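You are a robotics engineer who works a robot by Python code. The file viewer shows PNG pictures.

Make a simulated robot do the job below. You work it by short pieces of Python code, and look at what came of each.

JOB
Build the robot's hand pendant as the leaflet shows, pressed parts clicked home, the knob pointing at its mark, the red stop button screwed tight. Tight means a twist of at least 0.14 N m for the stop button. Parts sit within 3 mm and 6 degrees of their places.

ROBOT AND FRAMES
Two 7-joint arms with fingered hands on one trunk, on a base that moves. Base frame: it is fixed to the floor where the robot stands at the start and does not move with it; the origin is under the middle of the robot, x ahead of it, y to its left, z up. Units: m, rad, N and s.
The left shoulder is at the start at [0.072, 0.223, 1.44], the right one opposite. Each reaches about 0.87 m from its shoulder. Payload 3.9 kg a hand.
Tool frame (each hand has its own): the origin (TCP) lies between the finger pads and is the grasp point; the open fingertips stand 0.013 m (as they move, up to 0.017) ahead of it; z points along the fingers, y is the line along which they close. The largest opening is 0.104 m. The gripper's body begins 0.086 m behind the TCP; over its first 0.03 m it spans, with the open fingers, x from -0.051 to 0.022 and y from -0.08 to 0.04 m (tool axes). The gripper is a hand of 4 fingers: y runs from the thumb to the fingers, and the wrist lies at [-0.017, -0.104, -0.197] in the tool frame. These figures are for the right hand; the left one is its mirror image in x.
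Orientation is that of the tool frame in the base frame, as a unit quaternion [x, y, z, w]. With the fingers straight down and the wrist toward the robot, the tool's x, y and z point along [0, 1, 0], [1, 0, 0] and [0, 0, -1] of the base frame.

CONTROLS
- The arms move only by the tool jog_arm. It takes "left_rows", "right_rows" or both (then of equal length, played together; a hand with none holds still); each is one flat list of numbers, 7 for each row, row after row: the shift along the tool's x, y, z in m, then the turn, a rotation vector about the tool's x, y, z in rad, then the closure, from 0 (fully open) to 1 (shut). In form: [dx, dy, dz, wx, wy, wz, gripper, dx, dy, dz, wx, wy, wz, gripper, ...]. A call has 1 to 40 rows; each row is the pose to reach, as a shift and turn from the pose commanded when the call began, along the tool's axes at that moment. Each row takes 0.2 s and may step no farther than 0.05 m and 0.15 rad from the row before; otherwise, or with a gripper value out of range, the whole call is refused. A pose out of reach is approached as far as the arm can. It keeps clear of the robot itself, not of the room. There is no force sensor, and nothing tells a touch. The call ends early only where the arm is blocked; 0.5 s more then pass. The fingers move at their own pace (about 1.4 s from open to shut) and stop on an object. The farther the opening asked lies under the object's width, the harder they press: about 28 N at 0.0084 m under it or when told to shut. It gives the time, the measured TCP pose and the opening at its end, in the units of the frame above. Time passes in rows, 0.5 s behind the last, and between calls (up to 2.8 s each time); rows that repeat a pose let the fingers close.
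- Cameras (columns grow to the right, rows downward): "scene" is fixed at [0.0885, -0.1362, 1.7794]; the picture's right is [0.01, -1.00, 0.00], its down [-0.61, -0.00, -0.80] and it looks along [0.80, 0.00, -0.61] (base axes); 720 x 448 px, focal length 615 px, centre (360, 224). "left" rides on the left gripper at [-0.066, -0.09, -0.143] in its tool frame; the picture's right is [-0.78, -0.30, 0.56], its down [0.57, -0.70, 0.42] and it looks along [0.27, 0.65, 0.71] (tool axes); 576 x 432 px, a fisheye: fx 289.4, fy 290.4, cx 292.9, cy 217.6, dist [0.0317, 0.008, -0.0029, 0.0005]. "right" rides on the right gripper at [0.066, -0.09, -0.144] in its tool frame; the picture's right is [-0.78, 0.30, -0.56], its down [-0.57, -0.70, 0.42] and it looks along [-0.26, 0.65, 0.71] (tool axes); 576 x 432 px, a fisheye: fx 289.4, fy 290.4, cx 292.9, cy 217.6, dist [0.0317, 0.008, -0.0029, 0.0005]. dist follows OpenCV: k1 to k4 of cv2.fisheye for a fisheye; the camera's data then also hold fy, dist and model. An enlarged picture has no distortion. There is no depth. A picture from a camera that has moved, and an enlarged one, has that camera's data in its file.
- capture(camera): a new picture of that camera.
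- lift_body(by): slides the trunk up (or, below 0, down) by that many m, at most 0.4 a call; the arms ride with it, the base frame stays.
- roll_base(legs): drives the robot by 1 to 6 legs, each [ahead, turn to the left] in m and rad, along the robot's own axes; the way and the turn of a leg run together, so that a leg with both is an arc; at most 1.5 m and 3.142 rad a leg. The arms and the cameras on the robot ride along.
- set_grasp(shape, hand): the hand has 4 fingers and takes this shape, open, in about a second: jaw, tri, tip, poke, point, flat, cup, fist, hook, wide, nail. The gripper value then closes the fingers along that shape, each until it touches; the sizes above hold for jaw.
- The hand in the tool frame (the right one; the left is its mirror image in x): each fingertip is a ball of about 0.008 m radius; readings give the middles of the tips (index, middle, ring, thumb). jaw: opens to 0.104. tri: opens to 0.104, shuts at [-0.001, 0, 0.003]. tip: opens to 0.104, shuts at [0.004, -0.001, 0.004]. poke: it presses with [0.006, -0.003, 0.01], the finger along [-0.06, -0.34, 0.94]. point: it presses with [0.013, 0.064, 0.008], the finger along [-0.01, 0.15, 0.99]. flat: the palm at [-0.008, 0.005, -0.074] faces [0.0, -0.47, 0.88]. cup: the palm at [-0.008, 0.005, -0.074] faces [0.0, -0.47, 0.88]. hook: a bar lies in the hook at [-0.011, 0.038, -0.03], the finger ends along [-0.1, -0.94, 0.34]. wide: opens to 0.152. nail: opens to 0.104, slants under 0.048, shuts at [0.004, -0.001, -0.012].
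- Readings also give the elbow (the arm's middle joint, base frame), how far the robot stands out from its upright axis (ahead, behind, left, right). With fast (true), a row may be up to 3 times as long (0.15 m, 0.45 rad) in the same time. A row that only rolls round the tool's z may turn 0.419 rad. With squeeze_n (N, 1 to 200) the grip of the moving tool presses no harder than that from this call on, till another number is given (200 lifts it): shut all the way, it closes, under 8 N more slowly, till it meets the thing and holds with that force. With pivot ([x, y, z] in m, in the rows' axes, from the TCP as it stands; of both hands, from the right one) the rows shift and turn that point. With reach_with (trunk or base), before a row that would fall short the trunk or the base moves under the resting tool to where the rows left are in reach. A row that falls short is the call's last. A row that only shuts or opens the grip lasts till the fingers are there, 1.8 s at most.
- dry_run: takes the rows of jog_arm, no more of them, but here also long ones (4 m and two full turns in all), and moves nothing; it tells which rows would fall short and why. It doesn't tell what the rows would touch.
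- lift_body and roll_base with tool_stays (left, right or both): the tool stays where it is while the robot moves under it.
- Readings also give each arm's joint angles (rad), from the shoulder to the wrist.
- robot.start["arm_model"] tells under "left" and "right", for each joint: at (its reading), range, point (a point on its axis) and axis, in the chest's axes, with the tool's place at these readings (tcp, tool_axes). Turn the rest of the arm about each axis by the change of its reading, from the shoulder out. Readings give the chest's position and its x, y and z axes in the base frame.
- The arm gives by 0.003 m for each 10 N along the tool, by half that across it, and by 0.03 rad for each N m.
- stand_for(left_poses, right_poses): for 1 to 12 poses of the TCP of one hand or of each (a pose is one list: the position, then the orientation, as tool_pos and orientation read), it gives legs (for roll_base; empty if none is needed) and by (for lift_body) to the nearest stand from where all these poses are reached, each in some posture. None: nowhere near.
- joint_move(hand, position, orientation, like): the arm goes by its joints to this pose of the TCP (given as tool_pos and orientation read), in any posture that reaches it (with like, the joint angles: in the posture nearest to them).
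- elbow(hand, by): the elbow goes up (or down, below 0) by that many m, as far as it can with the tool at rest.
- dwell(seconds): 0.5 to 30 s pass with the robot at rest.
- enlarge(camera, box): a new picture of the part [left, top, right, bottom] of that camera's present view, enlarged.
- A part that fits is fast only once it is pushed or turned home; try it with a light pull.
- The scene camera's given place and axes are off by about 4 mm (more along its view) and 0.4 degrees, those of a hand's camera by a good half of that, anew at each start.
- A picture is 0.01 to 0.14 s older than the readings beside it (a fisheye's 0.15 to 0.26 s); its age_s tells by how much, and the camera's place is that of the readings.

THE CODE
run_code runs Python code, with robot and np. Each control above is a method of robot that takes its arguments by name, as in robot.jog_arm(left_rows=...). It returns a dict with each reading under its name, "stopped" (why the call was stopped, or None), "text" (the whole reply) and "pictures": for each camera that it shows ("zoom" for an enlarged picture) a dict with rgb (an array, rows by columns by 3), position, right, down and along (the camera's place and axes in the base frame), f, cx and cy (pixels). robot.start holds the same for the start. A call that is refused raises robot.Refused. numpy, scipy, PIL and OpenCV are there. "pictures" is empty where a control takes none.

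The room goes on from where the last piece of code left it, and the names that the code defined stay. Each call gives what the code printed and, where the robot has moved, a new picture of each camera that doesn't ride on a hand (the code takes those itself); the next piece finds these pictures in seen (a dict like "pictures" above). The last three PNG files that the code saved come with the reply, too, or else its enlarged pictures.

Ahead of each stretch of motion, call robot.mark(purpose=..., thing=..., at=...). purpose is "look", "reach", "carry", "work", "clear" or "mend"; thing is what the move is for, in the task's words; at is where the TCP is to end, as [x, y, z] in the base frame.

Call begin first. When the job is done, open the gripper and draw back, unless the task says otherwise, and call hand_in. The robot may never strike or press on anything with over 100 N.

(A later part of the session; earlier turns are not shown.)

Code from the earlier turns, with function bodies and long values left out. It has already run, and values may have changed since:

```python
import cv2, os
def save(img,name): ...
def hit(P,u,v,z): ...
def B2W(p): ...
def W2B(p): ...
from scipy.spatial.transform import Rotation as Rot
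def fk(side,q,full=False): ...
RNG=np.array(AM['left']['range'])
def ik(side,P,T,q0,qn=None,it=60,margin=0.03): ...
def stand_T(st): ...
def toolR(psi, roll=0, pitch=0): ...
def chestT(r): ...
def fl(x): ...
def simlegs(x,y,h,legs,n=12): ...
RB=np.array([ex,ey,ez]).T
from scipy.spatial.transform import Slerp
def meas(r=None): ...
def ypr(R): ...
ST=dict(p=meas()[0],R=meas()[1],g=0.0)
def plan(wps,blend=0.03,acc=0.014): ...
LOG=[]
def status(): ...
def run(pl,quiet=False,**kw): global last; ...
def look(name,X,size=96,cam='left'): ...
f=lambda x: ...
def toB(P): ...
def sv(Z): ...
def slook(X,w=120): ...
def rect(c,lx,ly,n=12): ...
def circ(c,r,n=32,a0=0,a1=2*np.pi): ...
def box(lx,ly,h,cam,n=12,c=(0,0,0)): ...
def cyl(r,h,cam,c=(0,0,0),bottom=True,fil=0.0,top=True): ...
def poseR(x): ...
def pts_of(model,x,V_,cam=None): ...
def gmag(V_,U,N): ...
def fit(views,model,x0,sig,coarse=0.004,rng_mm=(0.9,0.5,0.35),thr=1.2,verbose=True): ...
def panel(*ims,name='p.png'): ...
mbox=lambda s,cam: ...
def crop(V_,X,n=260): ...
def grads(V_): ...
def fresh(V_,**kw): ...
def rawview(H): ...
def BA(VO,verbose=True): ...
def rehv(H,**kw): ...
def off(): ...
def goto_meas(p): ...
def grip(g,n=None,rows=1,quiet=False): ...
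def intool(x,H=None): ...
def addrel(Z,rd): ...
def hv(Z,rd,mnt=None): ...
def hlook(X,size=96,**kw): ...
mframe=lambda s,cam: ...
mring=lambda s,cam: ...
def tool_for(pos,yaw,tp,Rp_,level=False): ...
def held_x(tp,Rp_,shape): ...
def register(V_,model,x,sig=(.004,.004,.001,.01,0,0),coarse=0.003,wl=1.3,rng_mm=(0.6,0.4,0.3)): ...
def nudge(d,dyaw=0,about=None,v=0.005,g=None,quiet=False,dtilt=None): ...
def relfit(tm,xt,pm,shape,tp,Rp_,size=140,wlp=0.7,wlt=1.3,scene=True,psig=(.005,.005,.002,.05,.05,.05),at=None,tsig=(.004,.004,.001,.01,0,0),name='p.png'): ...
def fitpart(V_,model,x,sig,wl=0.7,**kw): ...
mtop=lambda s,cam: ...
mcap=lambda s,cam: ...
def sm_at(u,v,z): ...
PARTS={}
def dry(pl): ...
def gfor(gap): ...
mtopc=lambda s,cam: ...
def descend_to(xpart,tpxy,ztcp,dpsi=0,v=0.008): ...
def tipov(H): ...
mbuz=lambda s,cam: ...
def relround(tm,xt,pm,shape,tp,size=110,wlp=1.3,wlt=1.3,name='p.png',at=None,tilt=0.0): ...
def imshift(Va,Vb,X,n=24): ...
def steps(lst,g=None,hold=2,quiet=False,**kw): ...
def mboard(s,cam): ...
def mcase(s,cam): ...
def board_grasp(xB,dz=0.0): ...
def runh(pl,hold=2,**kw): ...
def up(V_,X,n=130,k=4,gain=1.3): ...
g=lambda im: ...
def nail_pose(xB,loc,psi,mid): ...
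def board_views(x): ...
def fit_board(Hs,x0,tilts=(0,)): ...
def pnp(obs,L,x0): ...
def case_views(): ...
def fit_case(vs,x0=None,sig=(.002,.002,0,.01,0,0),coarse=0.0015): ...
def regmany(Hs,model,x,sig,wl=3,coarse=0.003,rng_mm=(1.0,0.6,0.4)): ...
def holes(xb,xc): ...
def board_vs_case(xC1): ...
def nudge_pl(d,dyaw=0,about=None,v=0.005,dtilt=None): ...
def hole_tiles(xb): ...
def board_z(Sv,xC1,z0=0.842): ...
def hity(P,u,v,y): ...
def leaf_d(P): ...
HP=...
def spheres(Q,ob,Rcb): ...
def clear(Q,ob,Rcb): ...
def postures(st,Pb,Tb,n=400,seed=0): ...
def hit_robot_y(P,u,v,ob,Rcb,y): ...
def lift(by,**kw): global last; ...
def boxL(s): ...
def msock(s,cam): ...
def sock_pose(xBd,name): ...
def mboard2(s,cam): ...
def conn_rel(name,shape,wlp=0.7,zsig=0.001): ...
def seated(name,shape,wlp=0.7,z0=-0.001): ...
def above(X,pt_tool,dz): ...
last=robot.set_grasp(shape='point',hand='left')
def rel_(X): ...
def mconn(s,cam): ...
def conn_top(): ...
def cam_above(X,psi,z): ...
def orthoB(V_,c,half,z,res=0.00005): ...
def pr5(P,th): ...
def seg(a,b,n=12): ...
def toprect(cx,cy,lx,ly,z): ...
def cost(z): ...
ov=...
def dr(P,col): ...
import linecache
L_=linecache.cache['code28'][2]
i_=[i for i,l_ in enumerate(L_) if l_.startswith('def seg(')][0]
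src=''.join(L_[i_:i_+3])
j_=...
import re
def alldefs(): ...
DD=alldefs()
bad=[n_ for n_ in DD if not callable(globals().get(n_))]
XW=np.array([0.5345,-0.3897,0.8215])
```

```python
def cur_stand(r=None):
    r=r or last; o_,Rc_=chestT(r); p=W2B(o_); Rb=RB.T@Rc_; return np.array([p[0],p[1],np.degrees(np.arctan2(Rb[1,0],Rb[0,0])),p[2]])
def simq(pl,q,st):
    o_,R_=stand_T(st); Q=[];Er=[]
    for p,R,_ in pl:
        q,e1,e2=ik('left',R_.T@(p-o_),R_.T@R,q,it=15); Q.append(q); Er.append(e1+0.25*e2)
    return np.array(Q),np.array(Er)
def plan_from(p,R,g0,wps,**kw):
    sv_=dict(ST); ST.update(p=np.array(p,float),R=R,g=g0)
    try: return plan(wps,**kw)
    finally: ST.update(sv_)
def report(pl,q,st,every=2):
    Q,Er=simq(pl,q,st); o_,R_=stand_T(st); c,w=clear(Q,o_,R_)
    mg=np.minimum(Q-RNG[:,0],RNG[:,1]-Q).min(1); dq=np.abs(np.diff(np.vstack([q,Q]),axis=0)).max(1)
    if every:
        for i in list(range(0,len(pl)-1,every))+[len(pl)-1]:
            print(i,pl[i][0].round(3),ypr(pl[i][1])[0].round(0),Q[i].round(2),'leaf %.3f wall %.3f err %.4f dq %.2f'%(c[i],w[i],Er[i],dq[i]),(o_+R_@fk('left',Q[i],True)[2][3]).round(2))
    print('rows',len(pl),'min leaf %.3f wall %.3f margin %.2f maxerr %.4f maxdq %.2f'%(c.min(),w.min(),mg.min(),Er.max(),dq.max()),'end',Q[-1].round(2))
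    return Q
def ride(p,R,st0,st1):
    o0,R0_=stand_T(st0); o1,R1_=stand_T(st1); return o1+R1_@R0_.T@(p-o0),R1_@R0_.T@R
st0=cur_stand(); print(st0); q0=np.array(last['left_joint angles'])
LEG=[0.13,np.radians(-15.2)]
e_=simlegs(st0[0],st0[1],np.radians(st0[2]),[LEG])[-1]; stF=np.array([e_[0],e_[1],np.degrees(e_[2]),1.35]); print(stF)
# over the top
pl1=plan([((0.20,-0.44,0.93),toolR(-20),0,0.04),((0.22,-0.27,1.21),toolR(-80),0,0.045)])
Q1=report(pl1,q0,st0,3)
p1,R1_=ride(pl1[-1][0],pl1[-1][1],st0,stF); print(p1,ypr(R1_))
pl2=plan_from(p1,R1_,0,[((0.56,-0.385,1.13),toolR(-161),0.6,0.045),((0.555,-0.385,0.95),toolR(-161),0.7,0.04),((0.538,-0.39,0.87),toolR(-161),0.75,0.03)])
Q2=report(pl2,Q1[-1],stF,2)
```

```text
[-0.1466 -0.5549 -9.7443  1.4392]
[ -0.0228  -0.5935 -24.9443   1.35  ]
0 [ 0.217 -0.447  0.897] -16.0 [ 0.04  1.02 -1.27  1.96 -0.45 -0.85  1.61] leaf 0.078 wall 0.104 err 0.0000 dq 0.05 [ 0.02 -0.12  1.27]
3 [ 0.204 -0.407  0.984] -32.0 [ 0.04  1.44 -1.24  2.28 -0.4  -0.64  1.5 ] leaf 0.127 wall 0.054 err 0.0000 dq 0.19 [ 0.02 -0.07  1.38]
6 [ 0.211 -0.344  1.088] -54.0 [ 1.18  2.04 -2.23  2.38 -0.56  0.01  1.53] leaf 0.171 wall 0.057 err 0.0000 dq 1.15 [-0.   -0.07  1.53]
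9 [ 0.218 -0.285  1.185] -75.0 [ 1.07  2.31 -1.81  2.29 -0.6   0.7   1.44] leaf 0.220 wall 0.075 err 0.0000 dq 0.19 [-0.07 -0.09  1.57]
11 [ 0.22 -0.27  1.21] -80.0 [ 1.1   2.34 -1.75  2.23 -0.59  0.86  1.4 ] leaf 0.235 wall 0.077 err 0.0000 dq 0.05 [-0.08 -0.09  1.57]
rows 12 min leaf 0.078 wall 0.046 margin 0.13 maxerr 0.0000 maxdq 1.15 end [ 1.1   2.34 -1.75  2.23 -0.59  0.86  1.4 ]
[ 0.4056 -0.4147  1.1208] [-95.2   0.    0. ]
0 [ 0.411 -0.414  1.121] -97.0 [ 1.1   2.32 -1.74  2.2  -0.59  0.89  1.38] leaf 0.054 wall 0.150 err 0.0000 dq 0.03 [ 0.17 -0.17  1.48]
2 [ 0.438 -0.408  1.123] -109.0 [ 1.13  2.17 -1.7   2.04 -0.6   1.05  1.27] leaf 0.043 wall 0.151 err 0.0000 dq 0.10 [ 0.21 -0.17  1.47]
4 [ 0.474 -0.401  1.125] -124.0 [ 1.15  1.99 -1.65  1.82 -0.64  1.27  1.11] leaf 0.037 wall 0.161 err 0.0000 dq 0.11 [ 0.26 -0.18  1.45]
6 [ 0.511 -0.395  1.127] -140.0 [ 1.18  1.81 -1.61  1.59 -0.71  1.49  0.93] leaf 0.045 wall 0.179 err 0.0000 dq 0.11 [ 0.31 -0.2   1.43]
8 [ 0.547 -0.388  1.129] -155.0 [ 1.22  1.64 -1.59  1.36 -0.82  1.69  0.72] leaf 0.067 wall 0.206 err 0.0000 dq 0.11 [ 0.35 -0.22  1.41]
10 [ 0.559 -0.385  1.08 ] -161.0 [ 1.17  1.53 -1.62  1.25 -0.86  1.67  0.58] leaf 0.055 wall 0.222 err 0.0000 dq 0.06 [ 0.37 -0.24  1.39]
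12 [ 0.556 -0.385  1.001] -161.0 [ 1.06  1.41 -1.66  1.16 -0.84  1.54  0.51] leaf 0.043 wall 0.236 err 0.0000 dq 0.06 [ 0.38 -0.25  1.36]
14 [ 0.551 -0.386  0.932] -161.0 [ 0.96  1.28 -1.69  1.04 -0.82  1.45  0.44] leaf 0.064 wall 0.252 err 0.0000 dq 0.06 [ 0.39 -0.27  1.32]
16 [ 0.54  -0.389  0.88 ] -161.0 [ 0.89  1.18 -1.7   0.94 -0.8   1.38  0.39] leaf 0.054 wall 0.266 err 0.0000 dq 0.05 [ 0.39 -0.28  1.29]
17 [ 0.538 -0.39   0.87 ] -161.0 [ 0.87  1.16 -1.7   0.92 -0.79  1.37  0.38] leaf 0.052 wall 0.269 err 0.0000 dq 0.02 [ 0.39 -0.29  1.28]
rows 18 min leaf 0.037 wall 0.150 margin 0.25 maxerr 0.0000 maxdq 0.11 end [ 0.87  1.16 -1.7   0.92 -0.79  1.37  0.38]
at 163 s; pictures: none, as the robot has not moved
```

```python
stF1=np.r_[stF[:3],st0[3]]
W1,RW1=ride(np.array([0.562,-0.385,1.15]),toolR(-160),stF1,st0); print(W1,ypr(RW1))
for via in [(0.24,-0.40,0.96,-40),(0.25,-0.42,0.97,-50),(0.26,-0.36,0.98,-60),(0.23,-0.42,0.94,-25)]:
    pl1=plan([((via[:3]),toolR(via[3]),0,0.04),(W1,RW1,0,0.045)])
    Q1=report(pl1,q0,st0,0)
pl1=plan([((0.25,-0.42,0.97),toolR(-50),0,0.04),(W1,RW1,0,0.045)])
Q1=report(pl1,q0,st0,2)
# clearance while rolling and sinking
cs=[]
for x_,y_,h_ in simlegs(st0[0],st0[1],np.radians(st0[2]),[LEG]): cs.append(clear(Q1[-1],*stand_T((x_,y_,np.degrees(h_),st0[3])))[0][0])
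for z_ in np.linspace(st0[3],stF[3],5): cs.append(clear(Q1[-1],*stand_T((*stF[:3],z_)))[0][0])
print(np.round(cs,3))
p1,R1_=ride(pl1[-1][0],pl1[-1][1],st0,stF); print(p1,ypr(R1_))
pl2=plan_from(p1,R1_,0,[((0.555,-0.385,0.95),toolR(-161),0.7,0.04),((0.538,-0.39,0.87),toolR(-161),0.75,0.03),((0.538,-0.39,0.822),toolR(-161),0.75,0.03)])
Q2=report(pl2,Q1[-1],stF,2)
```

```text
[ 0.3631 -0.2003  1.15  ] [-144.8    0.     0. ]
rows 20 min leaf 0.070 wall 0.057 margin 0.39 maxerr 0.0000 maxdq 0.27 end [ 1.37  1.49 -1.97  1.23 -0.73  1.57  0.51]
rows 20 min leaf 0.069 wall 0.065 margin 0.03 maxerr 0.0001 maxdq 0.38 end [ 1.72  1.39 -2.53  1.26 -0.48  1.47  0.38]
rows 20 min leaf 0.068 wall 0.058 margin 0.39 maxerr 0.0000 maxdq 0.19 end [ 1.2   1.5  -1.71  1.22 -0.82  1.62  0.56]
rows 20 min leaf 0.072 wall 0.056 margin 0.39 maxerr 0.0000 maxdq 0.30 end [ 1.39  1.49 -2.    1.23 -0.72  1.57  0.51]
0 [ 0.224 -0.448  0.891] -17.0 [ 0.06  1.02 -1.27  1.93 -0.44 -0.82  1.6 ] leaf 0.069 wall 0.107 err 0.0000 dq 0.03 [ 0.02 -0.12  1.26]
2 [ 0.233 -0.438  0.918] -28.0 [ 0.12  1.16 -1.3   2.02 -0.37 -0.68  1.48] leaf 0.071 wall 0.087 err 0.0000 dq 0.09 [ 0.04 -0.1   1.3 ]
4 [ 0.244 -0.427  0.951] -42.0 [ 0.25  1.33 -1.35  2.1  -0.26 -0.47  1.31] leaf 0.076 wall 0.072 err 0.0000 dq 0.10 [ 0.06 -0.09  1.35]
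6 [ 0.257 -0.406  0.982] -56.0 [ 0.47  1.49 -1.5   2.13 -0.08 -0.23  1.08] leaf 0.080 wall 0.065 err 0.0000 dq 0.14 [ 0.08 -0.08  1.4 ]
8 [ 0.276 -0.37   1.011] -71.0 [ 1.09  1.59 -2.1   2.09  0.1   0.09  0.84] leaf 0.082 wall 0.078 err 0.0000 dq 0.38 [ 0.11 -0.09  1.47]
10 [ 0.294 -0.335  1.04 ] -87.0 [ 1.51  1.56 -2.49  1.92 -0.08  0.44  0.9 ] leaf 0.088 wall 0.093 err 0.0000 dq 0.17 [ 0.13 -0.11  1.51]
12 [ 0.312 -0.299  1.069] -102.0 [ 1.63  1.54 -2.54  1.74 -0.23  0.76  0.86] leaf 0.078 wall 0.101 err 0.0001 dq 0.16 [ 0.13 -0.12  1.52]
14 [ 0.33  -0.264  1.098] -117.0 [ 1.68  1.5  -2.53  1.57 -0.33  1.05  0.73] leaf 0.070 wall 0.110 err 0.0000 dq 0.14 [ 0.14 -0.13  1.53]
16 [ 0.349 -0.228  1.127] -133.0 [ 1.71  1.44 -2.53  1.39 -0.41  1.3   0.55] leaf 0.083 wall 0.121 err 0.0000 dq 0.12 [ 0.16 -0.14  1.53]
18 [ 0.361 -0.204  1.147] -143.0 [ 1.72  1.4  -2.53  1.28 -0.47  1.45  0.41] leaf 0.100 wall 0.122 err 0.0000 dq 0.06 [ 0.17 -0.15  1.53]
19 [ 0.363 -0.2    1.15 ] -145.0 [ 1.72  1.39 -2.53  1.26 -0.48  1.47  0.38] leaf 0.103 wall 0.120 err 0.0000 dq 0.03 [ 0.17 -0.15  1.53]
rows 20 min leaf 0.069 wall 0.065 margin 0.03 maxerr 0.0001 maxdq 0.38 end [ 1.72  1.39 -2.53  1.26 -0.48  1.47  0.38]
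[0.103 0.095 0.083 0.075 0.072 0.056 0.054 0.054 0.063 0.068 0.074 0.083 0.092 0.092 0.077 0.066 0.059 0.051]
[ 0.562  -0.385   1.0608] [-160.    0.    0.]
0 [ 0.561 -0.385  1.05 ] -160.0 [ 1.69  1.37 -2.52  1.25 -0.47  1.45  0.37] leaf 0.048 wall 0.269 err 0.0000 dq 0.03 [ 0.39 -0.29  1.44]
2 [ 0.558 -0.385  0.993] -161.0 [ 1.55  1.29 -2.5   1.2  -0.4   1.36  0.3 ] leaf 0.046 wall 0.283 err 0.0000 dq 0.09 [ 0.4  -0.3   1.41]
4 [ 0.551 -0.386  0.931] -161.0 [ 1.39  1.18 -2.48  1.11 -0.33  1.28  0.23] leaf 0.064 wall 0.298 err 0.0000 dq 0.07 [ 0.42 -0.31  1.37]
6 [ 0.54  -0.389  0.878] -161.0 [ 1.25  1.09 -2.45  1.02 -0.26  1.23  0.19] leaf 0.053 wall 0.309 err 0.0000 dq 0.07 [ 0.42 -0.33  1.33]
8 [ 0.538 -0.39   0.831] -161.0 [ 1.11  0.97 -2.43  0.85 -0.19  1.23  0.14] leaf 0.047 wall 0.324 err 0.0000 dq 0.09 [ 0.42 -0.34  1.29]
9 [ 0.538 -0.39   0.822] -161.0 [ 1.08  0.94 -2.42  0.81 -0.17  1.24  0.13] leaf 0.046 wall 0.325 err 0.0000 dq 0.04 [ 0.41 -0.34  1.28]
rows 10 min leaf 0.046 wall 0.269 margin 0.04 maxerr 0.0000 maxdq 0.09 end [ 1.08  0.94 -2.42  0.81 -0.17  1.24  0.13]
at 163 s; pictures: none, as the robot has not moved
```

```python
pl1=plan([((0.26,-0.36,0.98),toolR(-60),0,0.04),(W1,RW1,0,0.045)])
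print(dry(pl1))
robot.mark(purpose='reach',thing='white connector',at=fl(B2W([0.538,-0.39,0.822])))
run(pl1)
last=robot.set_grasp(shape='nail',hand='left'); ST['g']=0; status()
q1=np.array(last['left_joint angles']); st0=cur_stand(); print(st0)
cs=[]
for x_,y_,h_ in simlegs(st0[0],st0[1],np.radians(st0[2]),[LEG]): cs.append(clear(q1,*stand_T((x_,y_,np.degrees(h_),st0[3])))[0][0])
for z_ in np.linspace(st0[3],stF[3],5): cs.append(clear(q1,*stand_T((*stF[:3],z_)))[0][0])
print(np.round(cs,3))
Lx=robot.capture(camera='left')['pictures']['left']; save(cv2.resize(Lx['rgb'],None,fx=2,fy=2),'l.png')
```

```text
every row is in reach
t 167.5 stop None | meas [ 367.6 -202.8 1151.5] [-144.8    0.     0. ] | cmd [ 363.1 -200.3 1150. ] [-144.8    0.     0. ] | gap 0.0 | elbow [ 0.147 -0.12   1.478] chest z 1.4392 
  q [1.192, 1.487, -1.703, 1.211, -0.82, 1.627, 0.56] tips [[-13.1, 63.3, -0.5], [11.5, -7.4, -55.4], [29.0, -10.8, -60.6], [-18.8, 30.0, -26.4]]
t 168.4 stop None | meas [ 367.3 -203.1 1151.1] [-144.7   -0.1   -0.1] | cmd [ 363.1 -200.3 1150. ] [-144.8    0.     0. ] | gap 0.0949 | elbow [ 0.147 -0.12   1.478] chest z 1.4392 
  q [1.192, 1.487, -1.703, 1.211, -0.822, 1.625, 0.564] tips [[-12.2, 55.7, 4.0], [10.6, -3.5, -46.7], [29.7, -7.5, -54.6], [-0.4, -56.5, 1.9]]
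[-0.1464 -0.5548 -9.7443  1.4392]
[0.102 0.094 0.082 0.074 0.07  0.053 0.052 0.056 0.064 0.069 0.076 0.084 0.094 0.094 0.079 0.068 0.061 0.053]
at 169 s; pictures: scene, l.png
```

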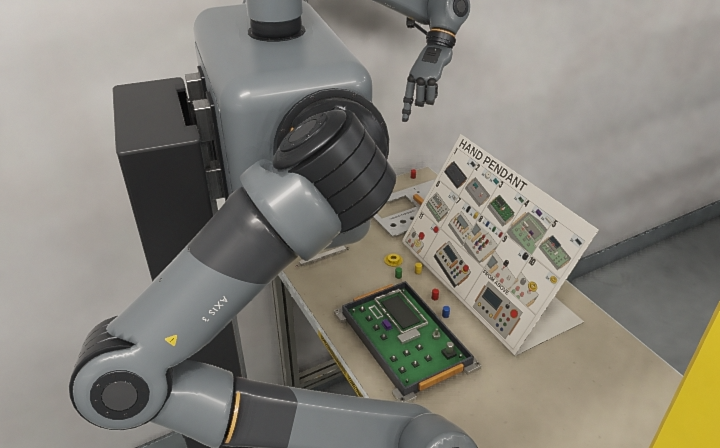

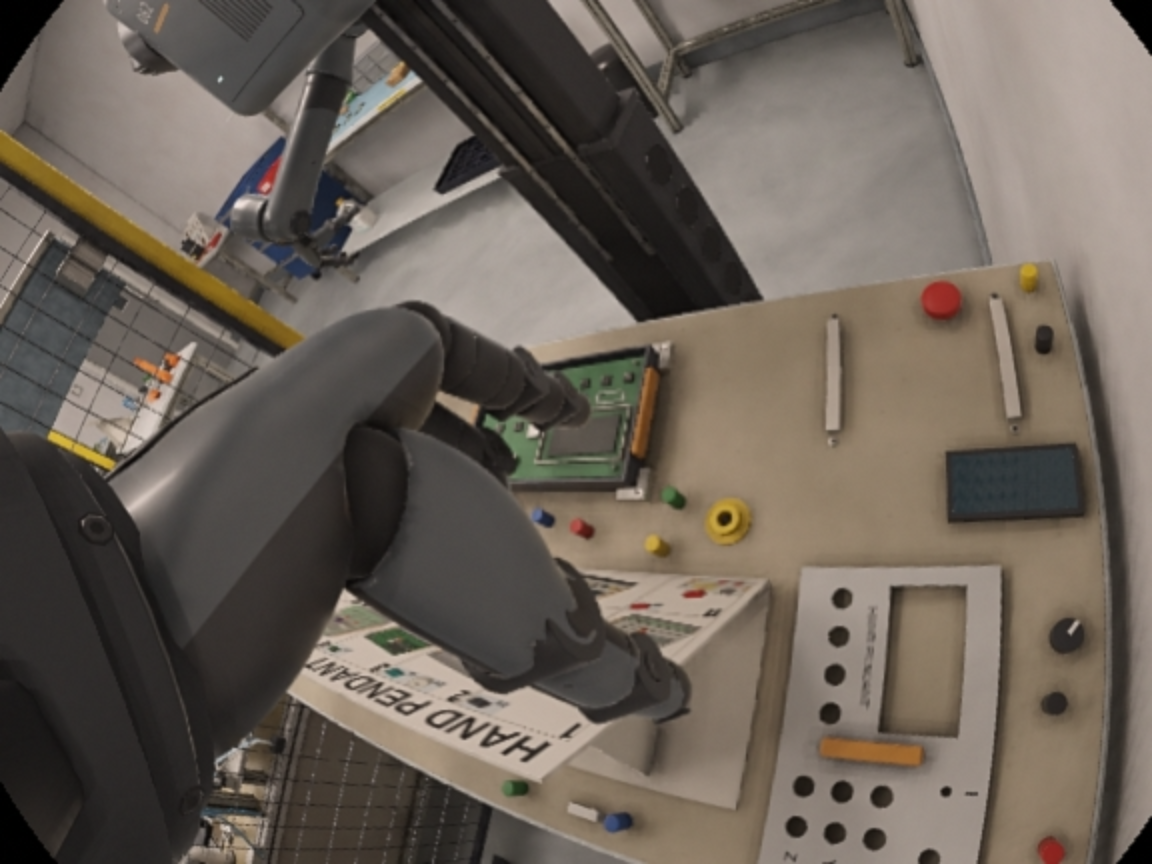

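```python
Fv=hv(Lx,{k_:v for k_,v in last.items() if k_ not in('pictures','text')})
for nm,u,z in(('grn2',(509/2,789/2),0.8445),('white',(583/2,812/2),0.831),('blu2',(612/2,823/2),0.8445),('knob',(1068/2,636/2),0.839),('stop',(942/2,299/2),0.845)):
    print(nm,(hit(Fv,u[0],u[1],z)*1000).round(1))
TOP={}
for nm,X_,s_ in(('back',(0.532,-0.40,0.83),96),('knob',(0.338,-0.0185,0.835),72),('stop',(0.047,-0.10,0.84),72),('disp',(0.222,-0.054,0.83),96),('collar',(0.2475,-0.30,0.83),72),('handle',(0.435,-0.14,0.835),96),('cov1',(0.33,-0.10,0.829),96),('cov2',(0.33,-0.19,0.829),96),('cov3',(0.49,-0.09,0.829),96),('cov4',(0.49,-0.19,0.829),96)):
    TOP[nm]=hlook(X_,s_)
save(np.vstack([np.hstack([g(TOP[n_]['rgb']) for n_ in r_]) for r_ in(('back','knob','stop'),('disp','collar','handle'))]),'p.png')
```

```text
grn2 [ 534.6 -460.5  844.5]
white [ 533.1 -382.8  831. ]
blu2 [ 529.8 -344.1  844.5]
knob [344.2 -12.8 839. ]
stop [ 55.2 -95.4 845. ]
at 169 s; pictures: p.png
```

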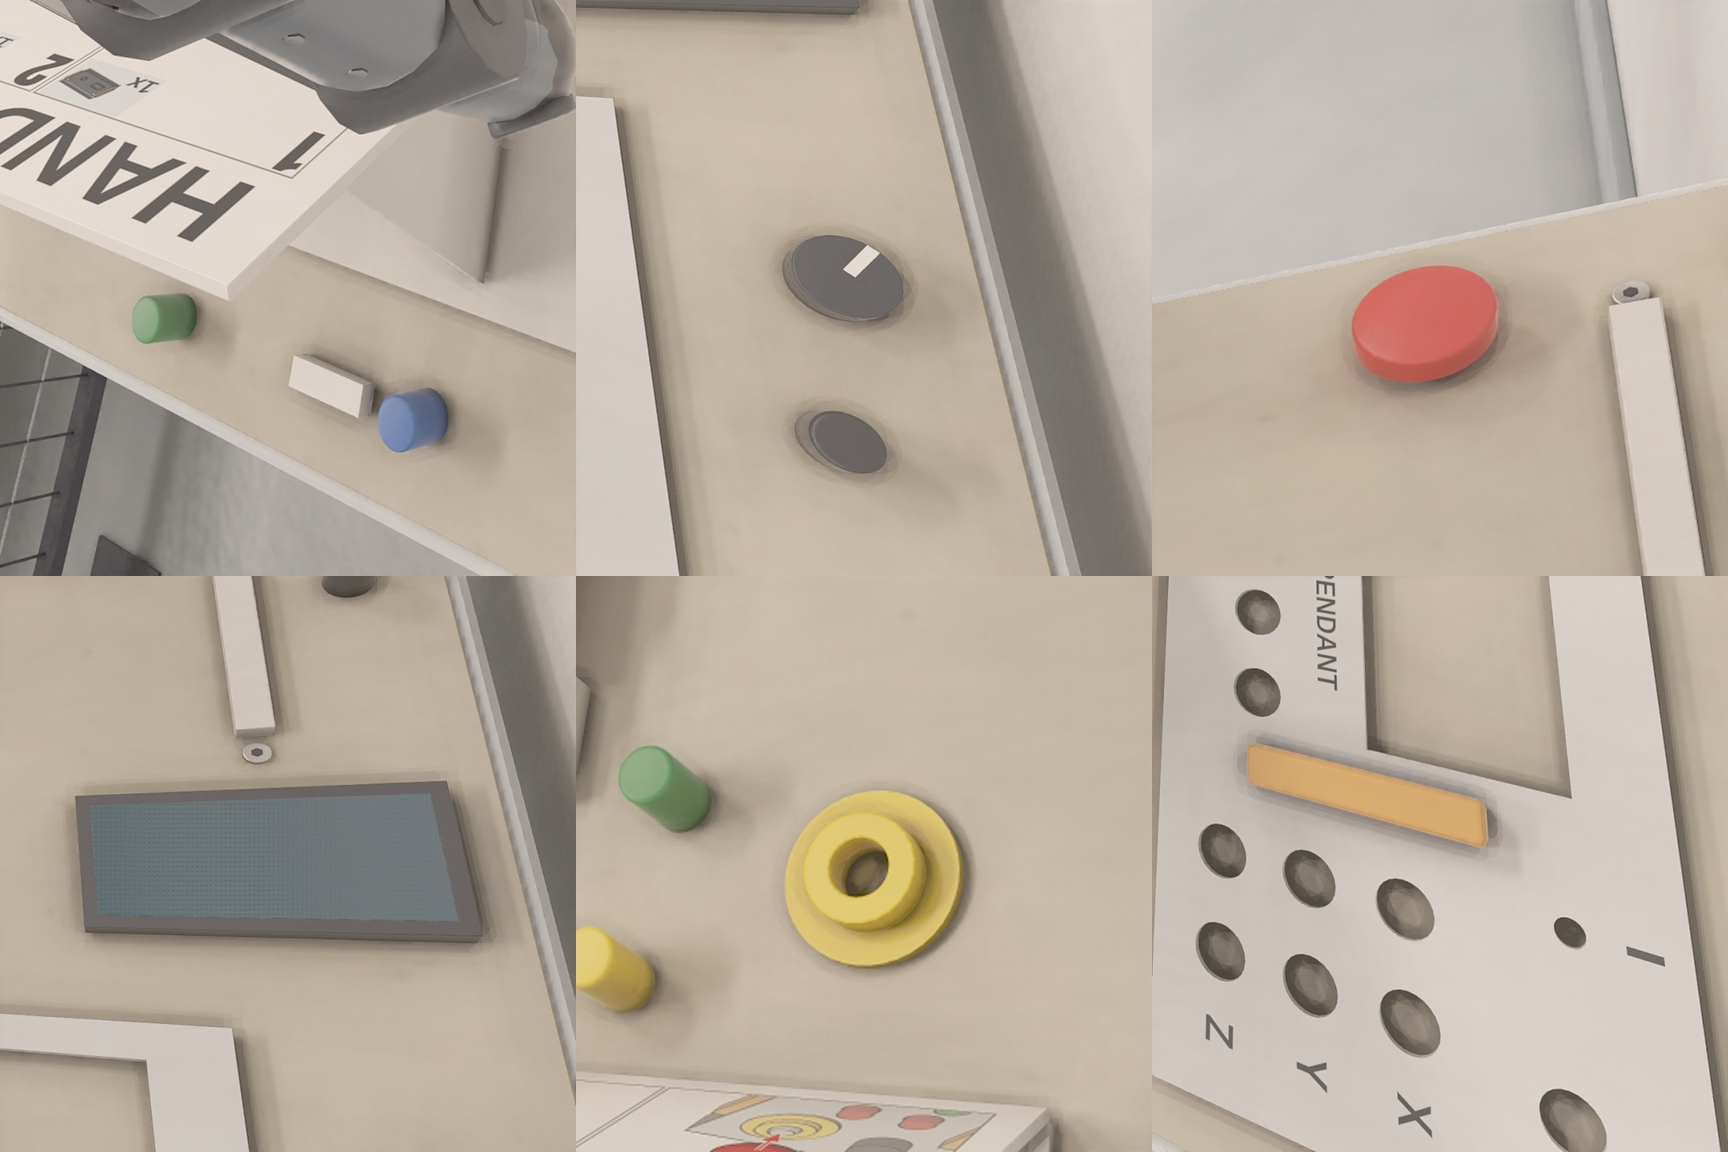

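```python
PARTS['grn2']=(535,-463) if isinstance(PARTS['yel1'],tuple) else np.array([0.535,-0.463]); print(PARTS)
last=robot.roll_base(legs=[[LEG[0],float(LEG[1])]]); print(last['text'][:300])
ST['p'],ST['R']=meas(); ST['R']=toolR(ypr(ST['R'])[0]); status(); st1=cur_stand(); print(st1, W2B(last['right_tool_pos']))
q1=np.array(last['left_joint angles'])
print([round(float(clear(q1,*stand_T((*st1[:3],z_)))[0][0]),3) for z_ in np.linspace(st1[3],1.35,5)])
Lx=robot.capture(camera='left')['pictures']['left']; save(cv2.resize(Lx['rgb'],None,fx=2,fy=2),'l.png')
```

```text
{'yel1': array([ 0.0294, -0.0153,  0.8225,  0.    ,  0.    ,  0.    ,  0.0078,  0.0231]), 'blk1': array([ 0.0968, -0.0145,  0.8225,  0.    ,  0.    ,  0.    ,  0.0077,  0.0231]), 'knob': array([ 0.3384, -0.0185,  0.8225,  0.    ,  0.    ,  0.    ,  0.0117,  0.014 ]), 'blk2': array([ 0.3858, -0.026 ,  0.8225,  0.    ,  0.    ,  0.    ,  0.0077,  0.0231]), 'buzz': array([ 0.436 , -0.0226,  0.8225,  0.    ,  0.    ,  0.    ,  0.0118,  0.0126]), 'red1': array([ 0.4867, -0.0155,  0.8225,  0.    ,  0.    ,  0.    ,  0.0077,  0.023 ]), 'yel2': array([ 0.2764, -0.3649,  0.8225,  0.    ,  0.    ,  0.    ,  0.0078,  0.0232]), 'grn1': array([ 0.2284, -0.3564,  0.8225,  0.    ,  0.    ,  0.    ,  0.0077,  0.0232]), 'red2': array([ 0.2619, -0.456 ,  0.8225,  0.    ,  0.    ,  0.    ,  0.0077,  0.0231]), 'blu1': array([ 0.2516, -0.5118,  0.8225,  0.    ,  0.    ,  0.    ,  0.0078,  0.0232]), 'purple': array([ 0.5346, -0.0221,  0.8225,  0.1789,  0.    ,  0.    ,  0.0099,  0.0197,  0.0078]), 'disp': array([ 0.2222, -0.0539,  0.8225,  0.0071,  0.    ,  0.    ,  0.0573,  0.1096,  0.0086]), 'blu2': array([ 0.533 , -0.351 ,  0.8225,  0.    ,  0.    ,  0.    ,  0.0077,  0.023 ]), 'grn2': array([ 0.535, -0.463])}
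time_s: 170.4
left_tool_pos: [1.2857, -0.5272, 1.1509]
left_orientation: [-0.416, 0.909, 0.001, 0.001]
left_finger_gap: 0.1017
left_shape: nail
left_fingertips: [[-0.0118, 0.0544, 0.0048], [0.0112, -0.0031, -0.045], [0.0296, -0.0069, -0.0541], [0.0, -0.0612, 0.0014]]
left_joint angles: [1.192, 1.487
t 170.4 stop None | meas [ 565.9 -387.  1150.9] [-159.8   -0.2   -0.1] | cmd [ 565.9 -387.  1150.9] [-159.8    0.     0. ] | gap 0.1017 | elbow [ 0.375 -0.244  1.478] chest z 1.4409 
  q [1.192, 1.487, -1.702, 1.21, -0.822, 1.627, 0.564] tips [[-11.8, 54.4, 4.8], [11.2, -3.1, -45.0], [29.6, -6.9, -54.1], [0.0, -61.2, 1.4]]
[ -0.0209  -0.5938 -24.7621   1.4409] [-0.2123 -1.0178  0.991 ]
[0.096, 0.081, 0.07, 0.063, 0.054]
at 170 s; pictures: scene, l.png
```

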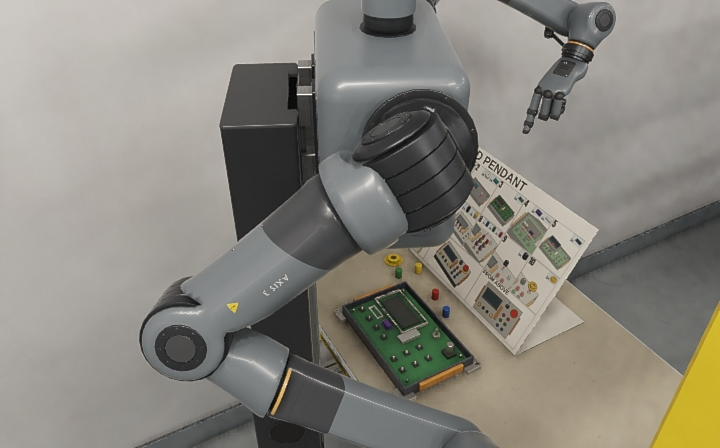

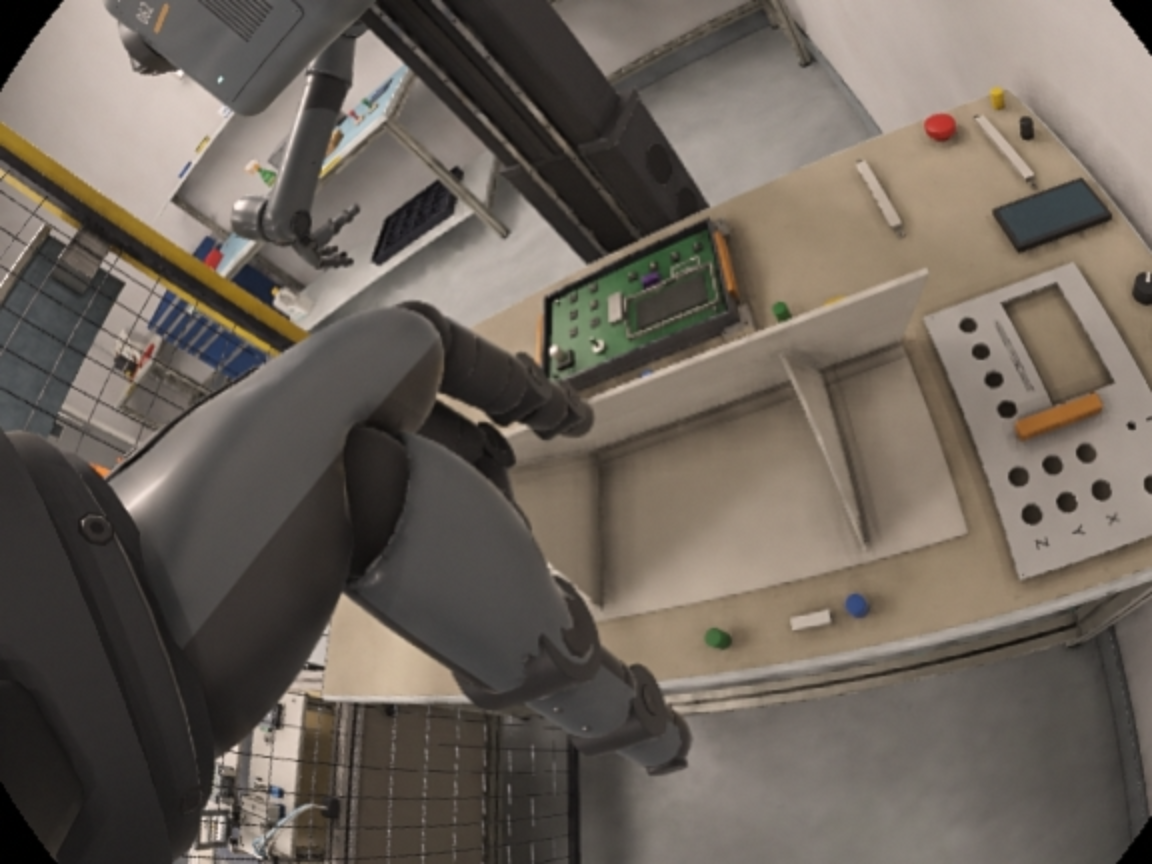

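```python
WHT=[.00984,.0319,.0078]
Hw=hlook((0.535,-0.40,0.83),96)
xw=fitpart(Hw,mtop,np.r_[0.535,-0.388,0.8215+0.0019,np.radians(1),0,0,WHT],[.005,.005,0,.05,0,0],wl=1.3,coarse=0.006)
xg2=fitpart(Hw,mcap,np.r_[0.535,-0.463,0.8215,0,0,0,.0077,.0231],[.005,.005,0],wl=1.3,coarse=0.007)
xb2=fitpart(Hw,mcap,np.r_[0.530,-0.348,0.8215,0,0,0,.0077,.0231],[.005,.005,0],wl=1.3,coarse=0.007)
PARTS['grn2']=xg2; PARTS['blu2']=xb2
panel(Hw)
st2=np.r_[st1[:3],st1[3]-0.09]
for psi in(-161,-165,-168):
    Rw=toolR(psi); pw=xw[:3]-Rw@np.array([-0.0042,-0.001,0]); pw[2]=0.822
    pl2=plan_from(ST['p']-[0,0,0.09],ST['R'],0,[((0.558,-0.387,0.95),Rw,0.7,0.04),(pw+[0,0,0.04],Rw,0.8,0.03),(pw,Rw,0.8,0.03)])
    Q2=report(pl2,q1,st2,0); print(clear(Q2[-1],*stand_T(st2)))
```

```text
fit [ 532.49 -385.62  823.4 ] deg [0.84 0.   0.  ] shape [ 9.84 31.9   7.8 ] ['48/48 0.07mm']
fit [ 534.15 -464.84  821.5 ] deg [0. 0. 0.] shape [ 7.7 23.1] ['50/50 0.24mm']
fit [ 529.67 -346.82  821.5 ] deg [0. 0. 0.] shape [ 7.7 23.1] ['34/50 0.18mm']
rows 10 min leaf 0.039 wall 0.232 margin 0.40 maxerr 0.0000 maxdq 0.09 end [ 0.83  1.02 -1.77  0.76 -0.72  1.34  0.3 ]
(array([0.039]), array([0.2911]))
rows 10 min leaf 0.041 wall 0.232 margin 0.40 maxerr 0.0000 maxdq 0.09 end [ 0.84  1.01 -1.78  0.75 -0.76  1.35  0.27]
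(array([0.0406]), array([0.2948]))
rows 10 min leaf 0.040 wall 0.232 margin 0.40 maxerr 0.0000 maxdq 0.09 end [ 0.85  1.01 -1.78  0.75 -0.79  1.36  0.24]
(array([0.0399]), array([0.2975]))
at 170 s; pictures: p.png
```

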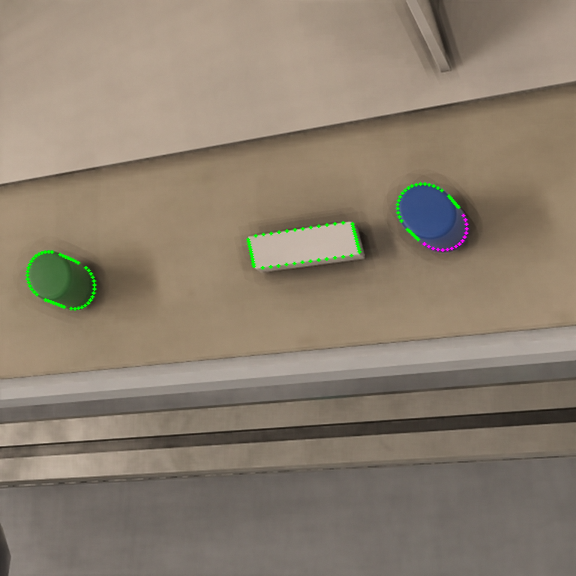

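```python
lift(-0.09)
Rw=toolR(-167); pw=xw[:3]-Rw@np.array([-0.0042,-0.001,0]); pw[2]=0.822
pl2=plan([((0.558,-0.387,0.95),Rw,0.7,0.04),(pw+[0,0,0.03],Rw,0.8,0.03)])
print(dry(pl2)); runh(pl2)
print(clear(np.array(last['left_joint angles']),*stand_T(cur_stand())))
Hw2=hlook(xw[:3]+[0,0,0.008],130)
xw2=fitpart(Hw2,mtop,xw,[.005,.005,0,.05,0,0],wl=1.3,coarse=0.005)
print(intool(xw2)[0]*1000); panel(Hw2,tipov(Hw2))
```

```text
t 172.1 stop None | meas [ 564.8 -386.9 1061.6] [-159.8   -0.1    0. ] | cmd [ 565.9 -387.  1060.9] [-159.8    0.     0. ] | gap 0.1017 | elbow [ 0.372 -0.243  1.389] chest z 1.3509 
  q [1.192, 1.485, -1.7, 1.21, -0.822, 1.627, 0.564] tips [[-11.8, 54.4, 4.8], [11.2, -3.1, -45.0], [29.6, -6.9, -54.1], [0.0, -61.2, 1.4]]
every row is in reach
t 175.3 stop None | meas [ 529.2 -388.5  851.6] [-166.8   -0.4   -0.1] | cmd [ 532.5 -389.9  852. ] [-167.    0.    0.] | gap 0.021 | elbow [ 0.395 -0.294  1.275] chest z 1.3509 
  q [0.871, 1.112, -1.733, 0.894, -0.834, 1.37, 0.316] tips [[-8.6, 16.9, -11.8], [10.4, -2.6, -45.4], [29.6, -6.9, -54.1], [-1.4, -18.4, -13.4]]
(array([0.0428]), array([0.2776]))
fit [ 532.97 -384.18  823.4 ] deg [1.12 0.   0.  ] shape [ 9.84 31.9   7.8 ] ['31/48 0.07mm']
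[-3.1983 -4.692  28.2159]
at 175 s; pictures: scene, p.png
```

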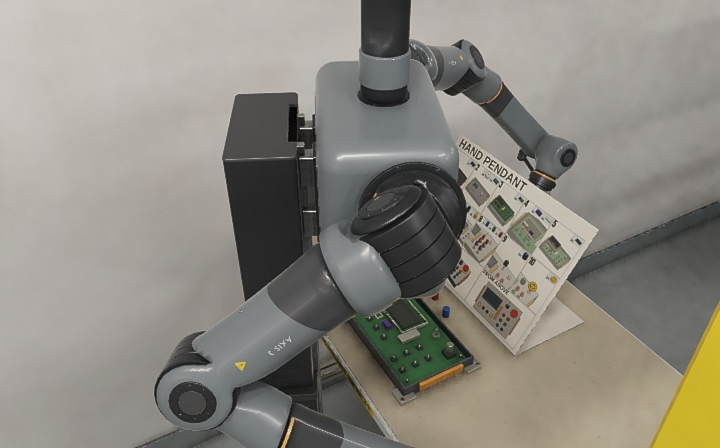

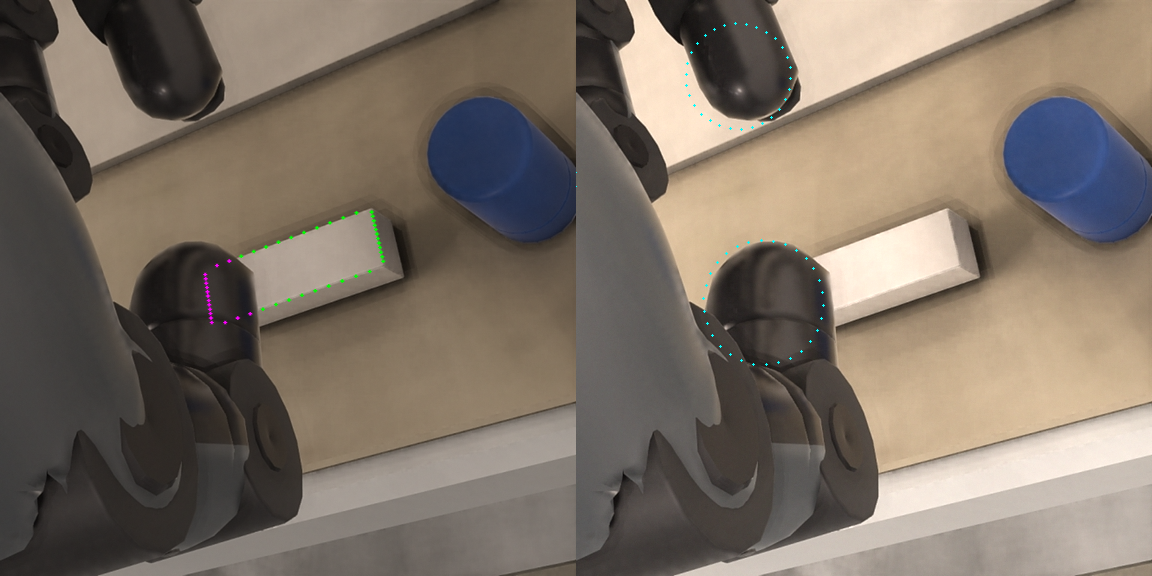

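```python
pl=descend_to(xw2,(-0.0044,-0.001),0.8228)
runh(pl,hold=1)
Ha=hlook(xw2[:3]+[0,0,0.008],130); xw3=fitpart(Ha,mtop,xw2,[.003,.003,0,.03,0,0],wl=1.3,coarse=0.002); print(intool(xw3)[0]*1000)
panel(Ha,tipov(Ha))
```

```text
t 176.5 stop None | meas [ 535.5 -388.1  823.8] [-166.7   -0.4   -0.1] | cmd [ 536.2 -390.1  823.2] [-167.    0.    0.] | gap 0.021 | elbow [ 0.391 -0.313  1.245] chest z 1.3509 
  q [0.829, 1.004, -1.735, 0.73, -0.81, 1.382, 0.257] tips [[-8.6, 16.9, -11.8], [10.4, -2.6, -45.4], [29.6, -6.9, -54.1], [-1.4, -18.4, -13.4]]
fit [ 535.15 -383.22  823.4 ] deg [0.77 0.   0.  ] shape [ 9.84 31.9   7.8 ] ['30/48 0.06mm']
[-4.797  -0.7244  0.4326]
at 177 s; pictures: scene, p.png
```

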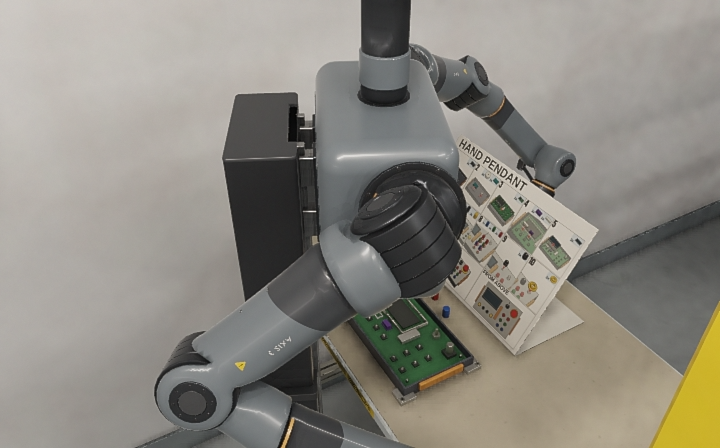

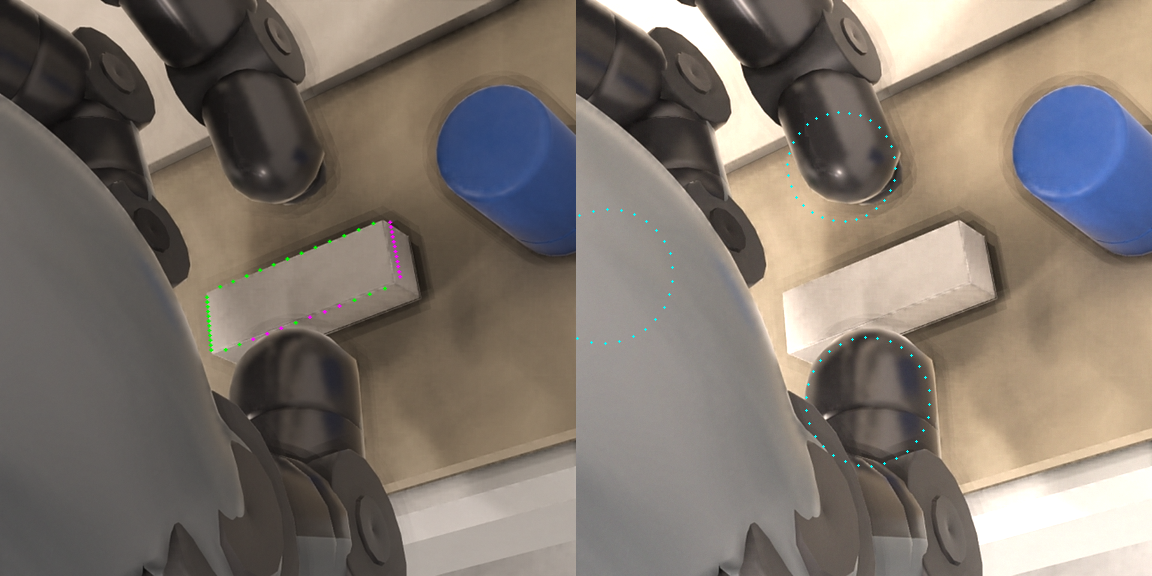

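```python
for vs_ in ([Hw,Ha],[Hw2,Ha],[Ha]):
    Qs=[fresh(v,wl=2.0) for v in vs_]
    outs=[]
    for v in Qs:
        outs.append(fit([v],mtop,np.r_[xw3[:6],WHT] if v['rd']['time_s']==Ha['rd']['time_s'] else (xw if v['rd']['time_s']==Hw['rd']['time_s'] else xw2),[.002,.002,0,.03,0,0,.001,.002,0],coarse=0,rng_mm=(1.2,0.8,0.5)))
    if len(outs)==2:
        a,b=[o_[:3]+[0,0,0.0078] for o_ in outs]; da=a-vs_[0]['position']; db=b-vs_[1]['position']; da/=da[2]; db/=db[2]
        t=-((a-b)@(da-db))/((da-db)@(da-db)); print('  stereo top',((a+t*da)*1000).round(1),((b+t*db)*1000).round(1),da.round(2),db.round(2))
panel(Qs[0])
print('purple pick: ',[ (r['time_s'],(meas(r)[0]*1000).round(1)) for s_,r in LOG if 128<r['time_s']<135])
```

```text
fit [ 532.49 -385.62  823.4 ] deg [0.84 0.   0.  ] shape [ 9.89 31.72  7.8 ] ['48/48 0.02mm']
fit [ 534.98 -383.67  823.4 ] deg [0.98 0.   0.  ] shape [ 9.44 31.02  7.8 ] ['39/48 0.06mm']
  stereo top [ 531.3 -386.8  825.2] [ 531.9 -387.3  825.2] [0.2 0.2 1. ] [0.52 0.6  1.  ]
fit [ 532.96 -384.48  823.4 ] deg [0.85 0.   0.  ] shape [ 9.66 32.5   7.8 ] ['34/48 0.04mm']
fit [ 534.98 -383.67  823.4 ] deg [0.98 0.   0.  ] shape [ 9.44 31.02  7.8 ] ['39/48 0.06mm']
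  stereo top [ 527.2 -391.5  817.3] [ 527.7 -392.   817.3] [0.41 0.5  1.  ] [0.52 0.6  1.  ]
fit [ 534.98 -383.67  823.4 ] deg [0.98 0.   0.  ] shape [ 9.44 31.02  7.8 ] ['39/48 0.06mm']
purple pick:  [(131.2, array([536.7, -19.3, 823.3])), (133.1, array([536.6, -19.2, 823.2])), (134.5, array([537.2, -18.3, 853.1]))]
at 177 s; pictures: p.png
```

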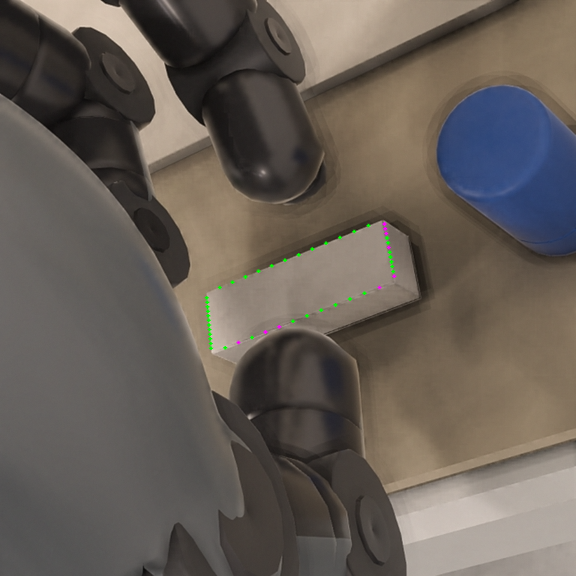

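```python
Hc=hlook(xb2[:3]+[0,0,0.012],96)
x_=fitpart(Hc,mcap,xb2,[.005,.005,0],wl=2,coarse=0.005)
x_=fitpart(Hc,mcap,x_,[.005,.005,.006],wl=2,coarse=0); 
Hg2=hlook(xg2[:3]+[0,0,0.012],110)
Hd=hlook(xw3[:3]+[0,0,0.006],80)
x2_=fitpart(Hd,mtop,np.r_[xw3[:6],.00989,.03172,.0078],[.005,.005,.006,.03,0,0],wl=2.5,coarse=0,rng_mm=(1.2,0.8,0.5,0.3))
print(intool(x2_)[0]*1000)
panel(Hc,Hd)
```

```text
fit [ 532.62 -345.73  821.5 ] deg [0. 0. 0.] shape [ 7.7 23.1] ['44/50 0.08mm']
fit [ 532.74 -345.66  821.68] deg [0. 0. 0.] shape [ 7.7 23.1] ['42/50 0.06mm']
fit [ 533.57 -385.4   820.52] deg [0.79 0.   0.  ] shape [ 9.89 31.72  7.8 ] ['45/48 0.04mm']
[-3.0149  1.3109  3.3051]
at 177 s; pictures: p.png
```

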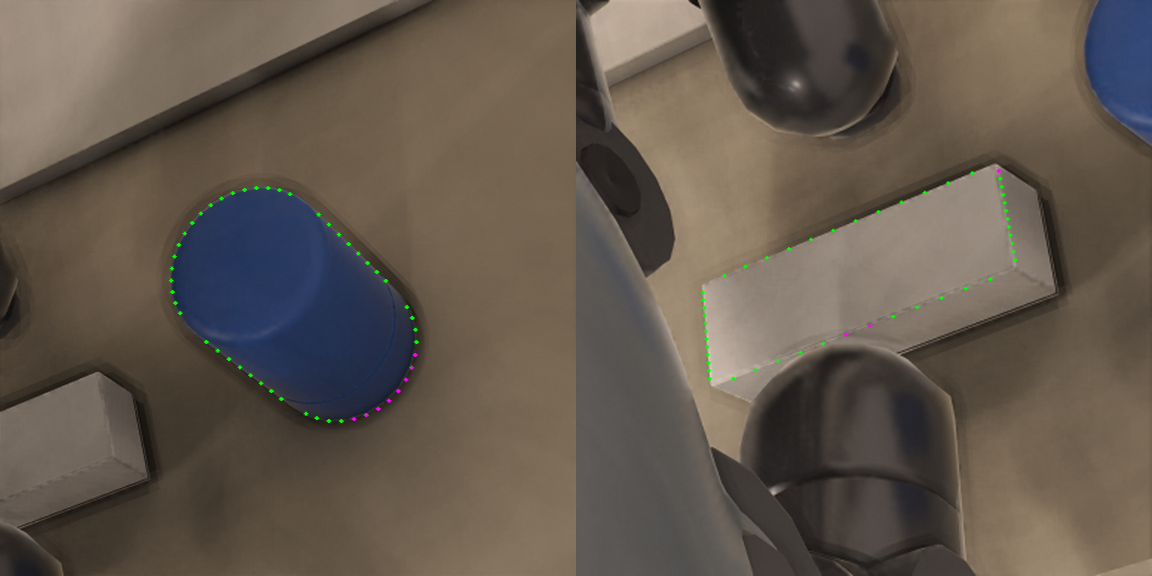

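```python
steps([[-0.9,-0.5,-1.3]],hold=0,quiet=True)
grip(1.0,5)
robot.mark(purpose='carry',thing='white connector',at=fl(B2W([0.118,-0.444,0.842])))
steps([[0,0,3],[0,0,10],[0,0,18],[0,0,26]],hold=2)
p,R=meas()
Hh=hlook(p+R@np.array([-0.004,-0.001,-0.004]),80)
x0_=np.r_[p+R@np.array([-0.0042,-0.001,-0.001]),np.radians(2),0,0,WHT]
xh=fitpart(Hh,mbox,x0_,[.003,.003,0,.1,.1,.1],wl=2,coarse=0.003,rng_mm=(1.5,1,0.6,0.4)); tp,Rp_=intool(xh); print(tp*1000,ypr(R)[0]-np.degrees(xh[3]))
panel(Hh,g(Hh['rgb']))
```

```text
t 178.6 stop None | meas [ 534.5 -388.6  823.7] [-166.8   -0.4   -0.1] | cmd [ 535.3 -390.6  821.9] [-167.    0.    0.] | gap 0.0027 | elbow [ 0.391 -0.312  1.246] chest z 1.3509 
  q [0.827, 1.002, -1.735, 0.731, -0.812, 1.379, 0.258] tips [[-7.7, 6.2, -11.4], [11.4, -3.2, -50.3], [30.3, -7.0, -59.0], [-0.8, -13.9, -12.4]]
t 180.0 stop None | meas [ 533.6 -389.9  851.3] [-166.7   -0.4   -0.1] | cmd [ 535.3 -390.6  847.9] [-167.    0.    0.] | gap 0.0025 | elbow [ 0.396 -0.299  1.273] chest z 1.3497 
  q [0.894, 1.096, -1.782, 0.873, -0.798, 1.367, 0.3] tips [[-7.7, 6.2, -11.4], [10.5, -1.8, -54.9], [29.8, -4.8, -62.8], [-0.8, -13.9, -12.4]]
fit [ 536.38 -385.36  852.33] deg [ 0.72 -2.05  5.1 ] shape [ 9.84 31.9   7.8 ] ['40/72 0.07mm']
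[-3.8281 -3.7694 -1.007 ] -167.41753004026134
at 180 s; pictures: scene, p.png
```

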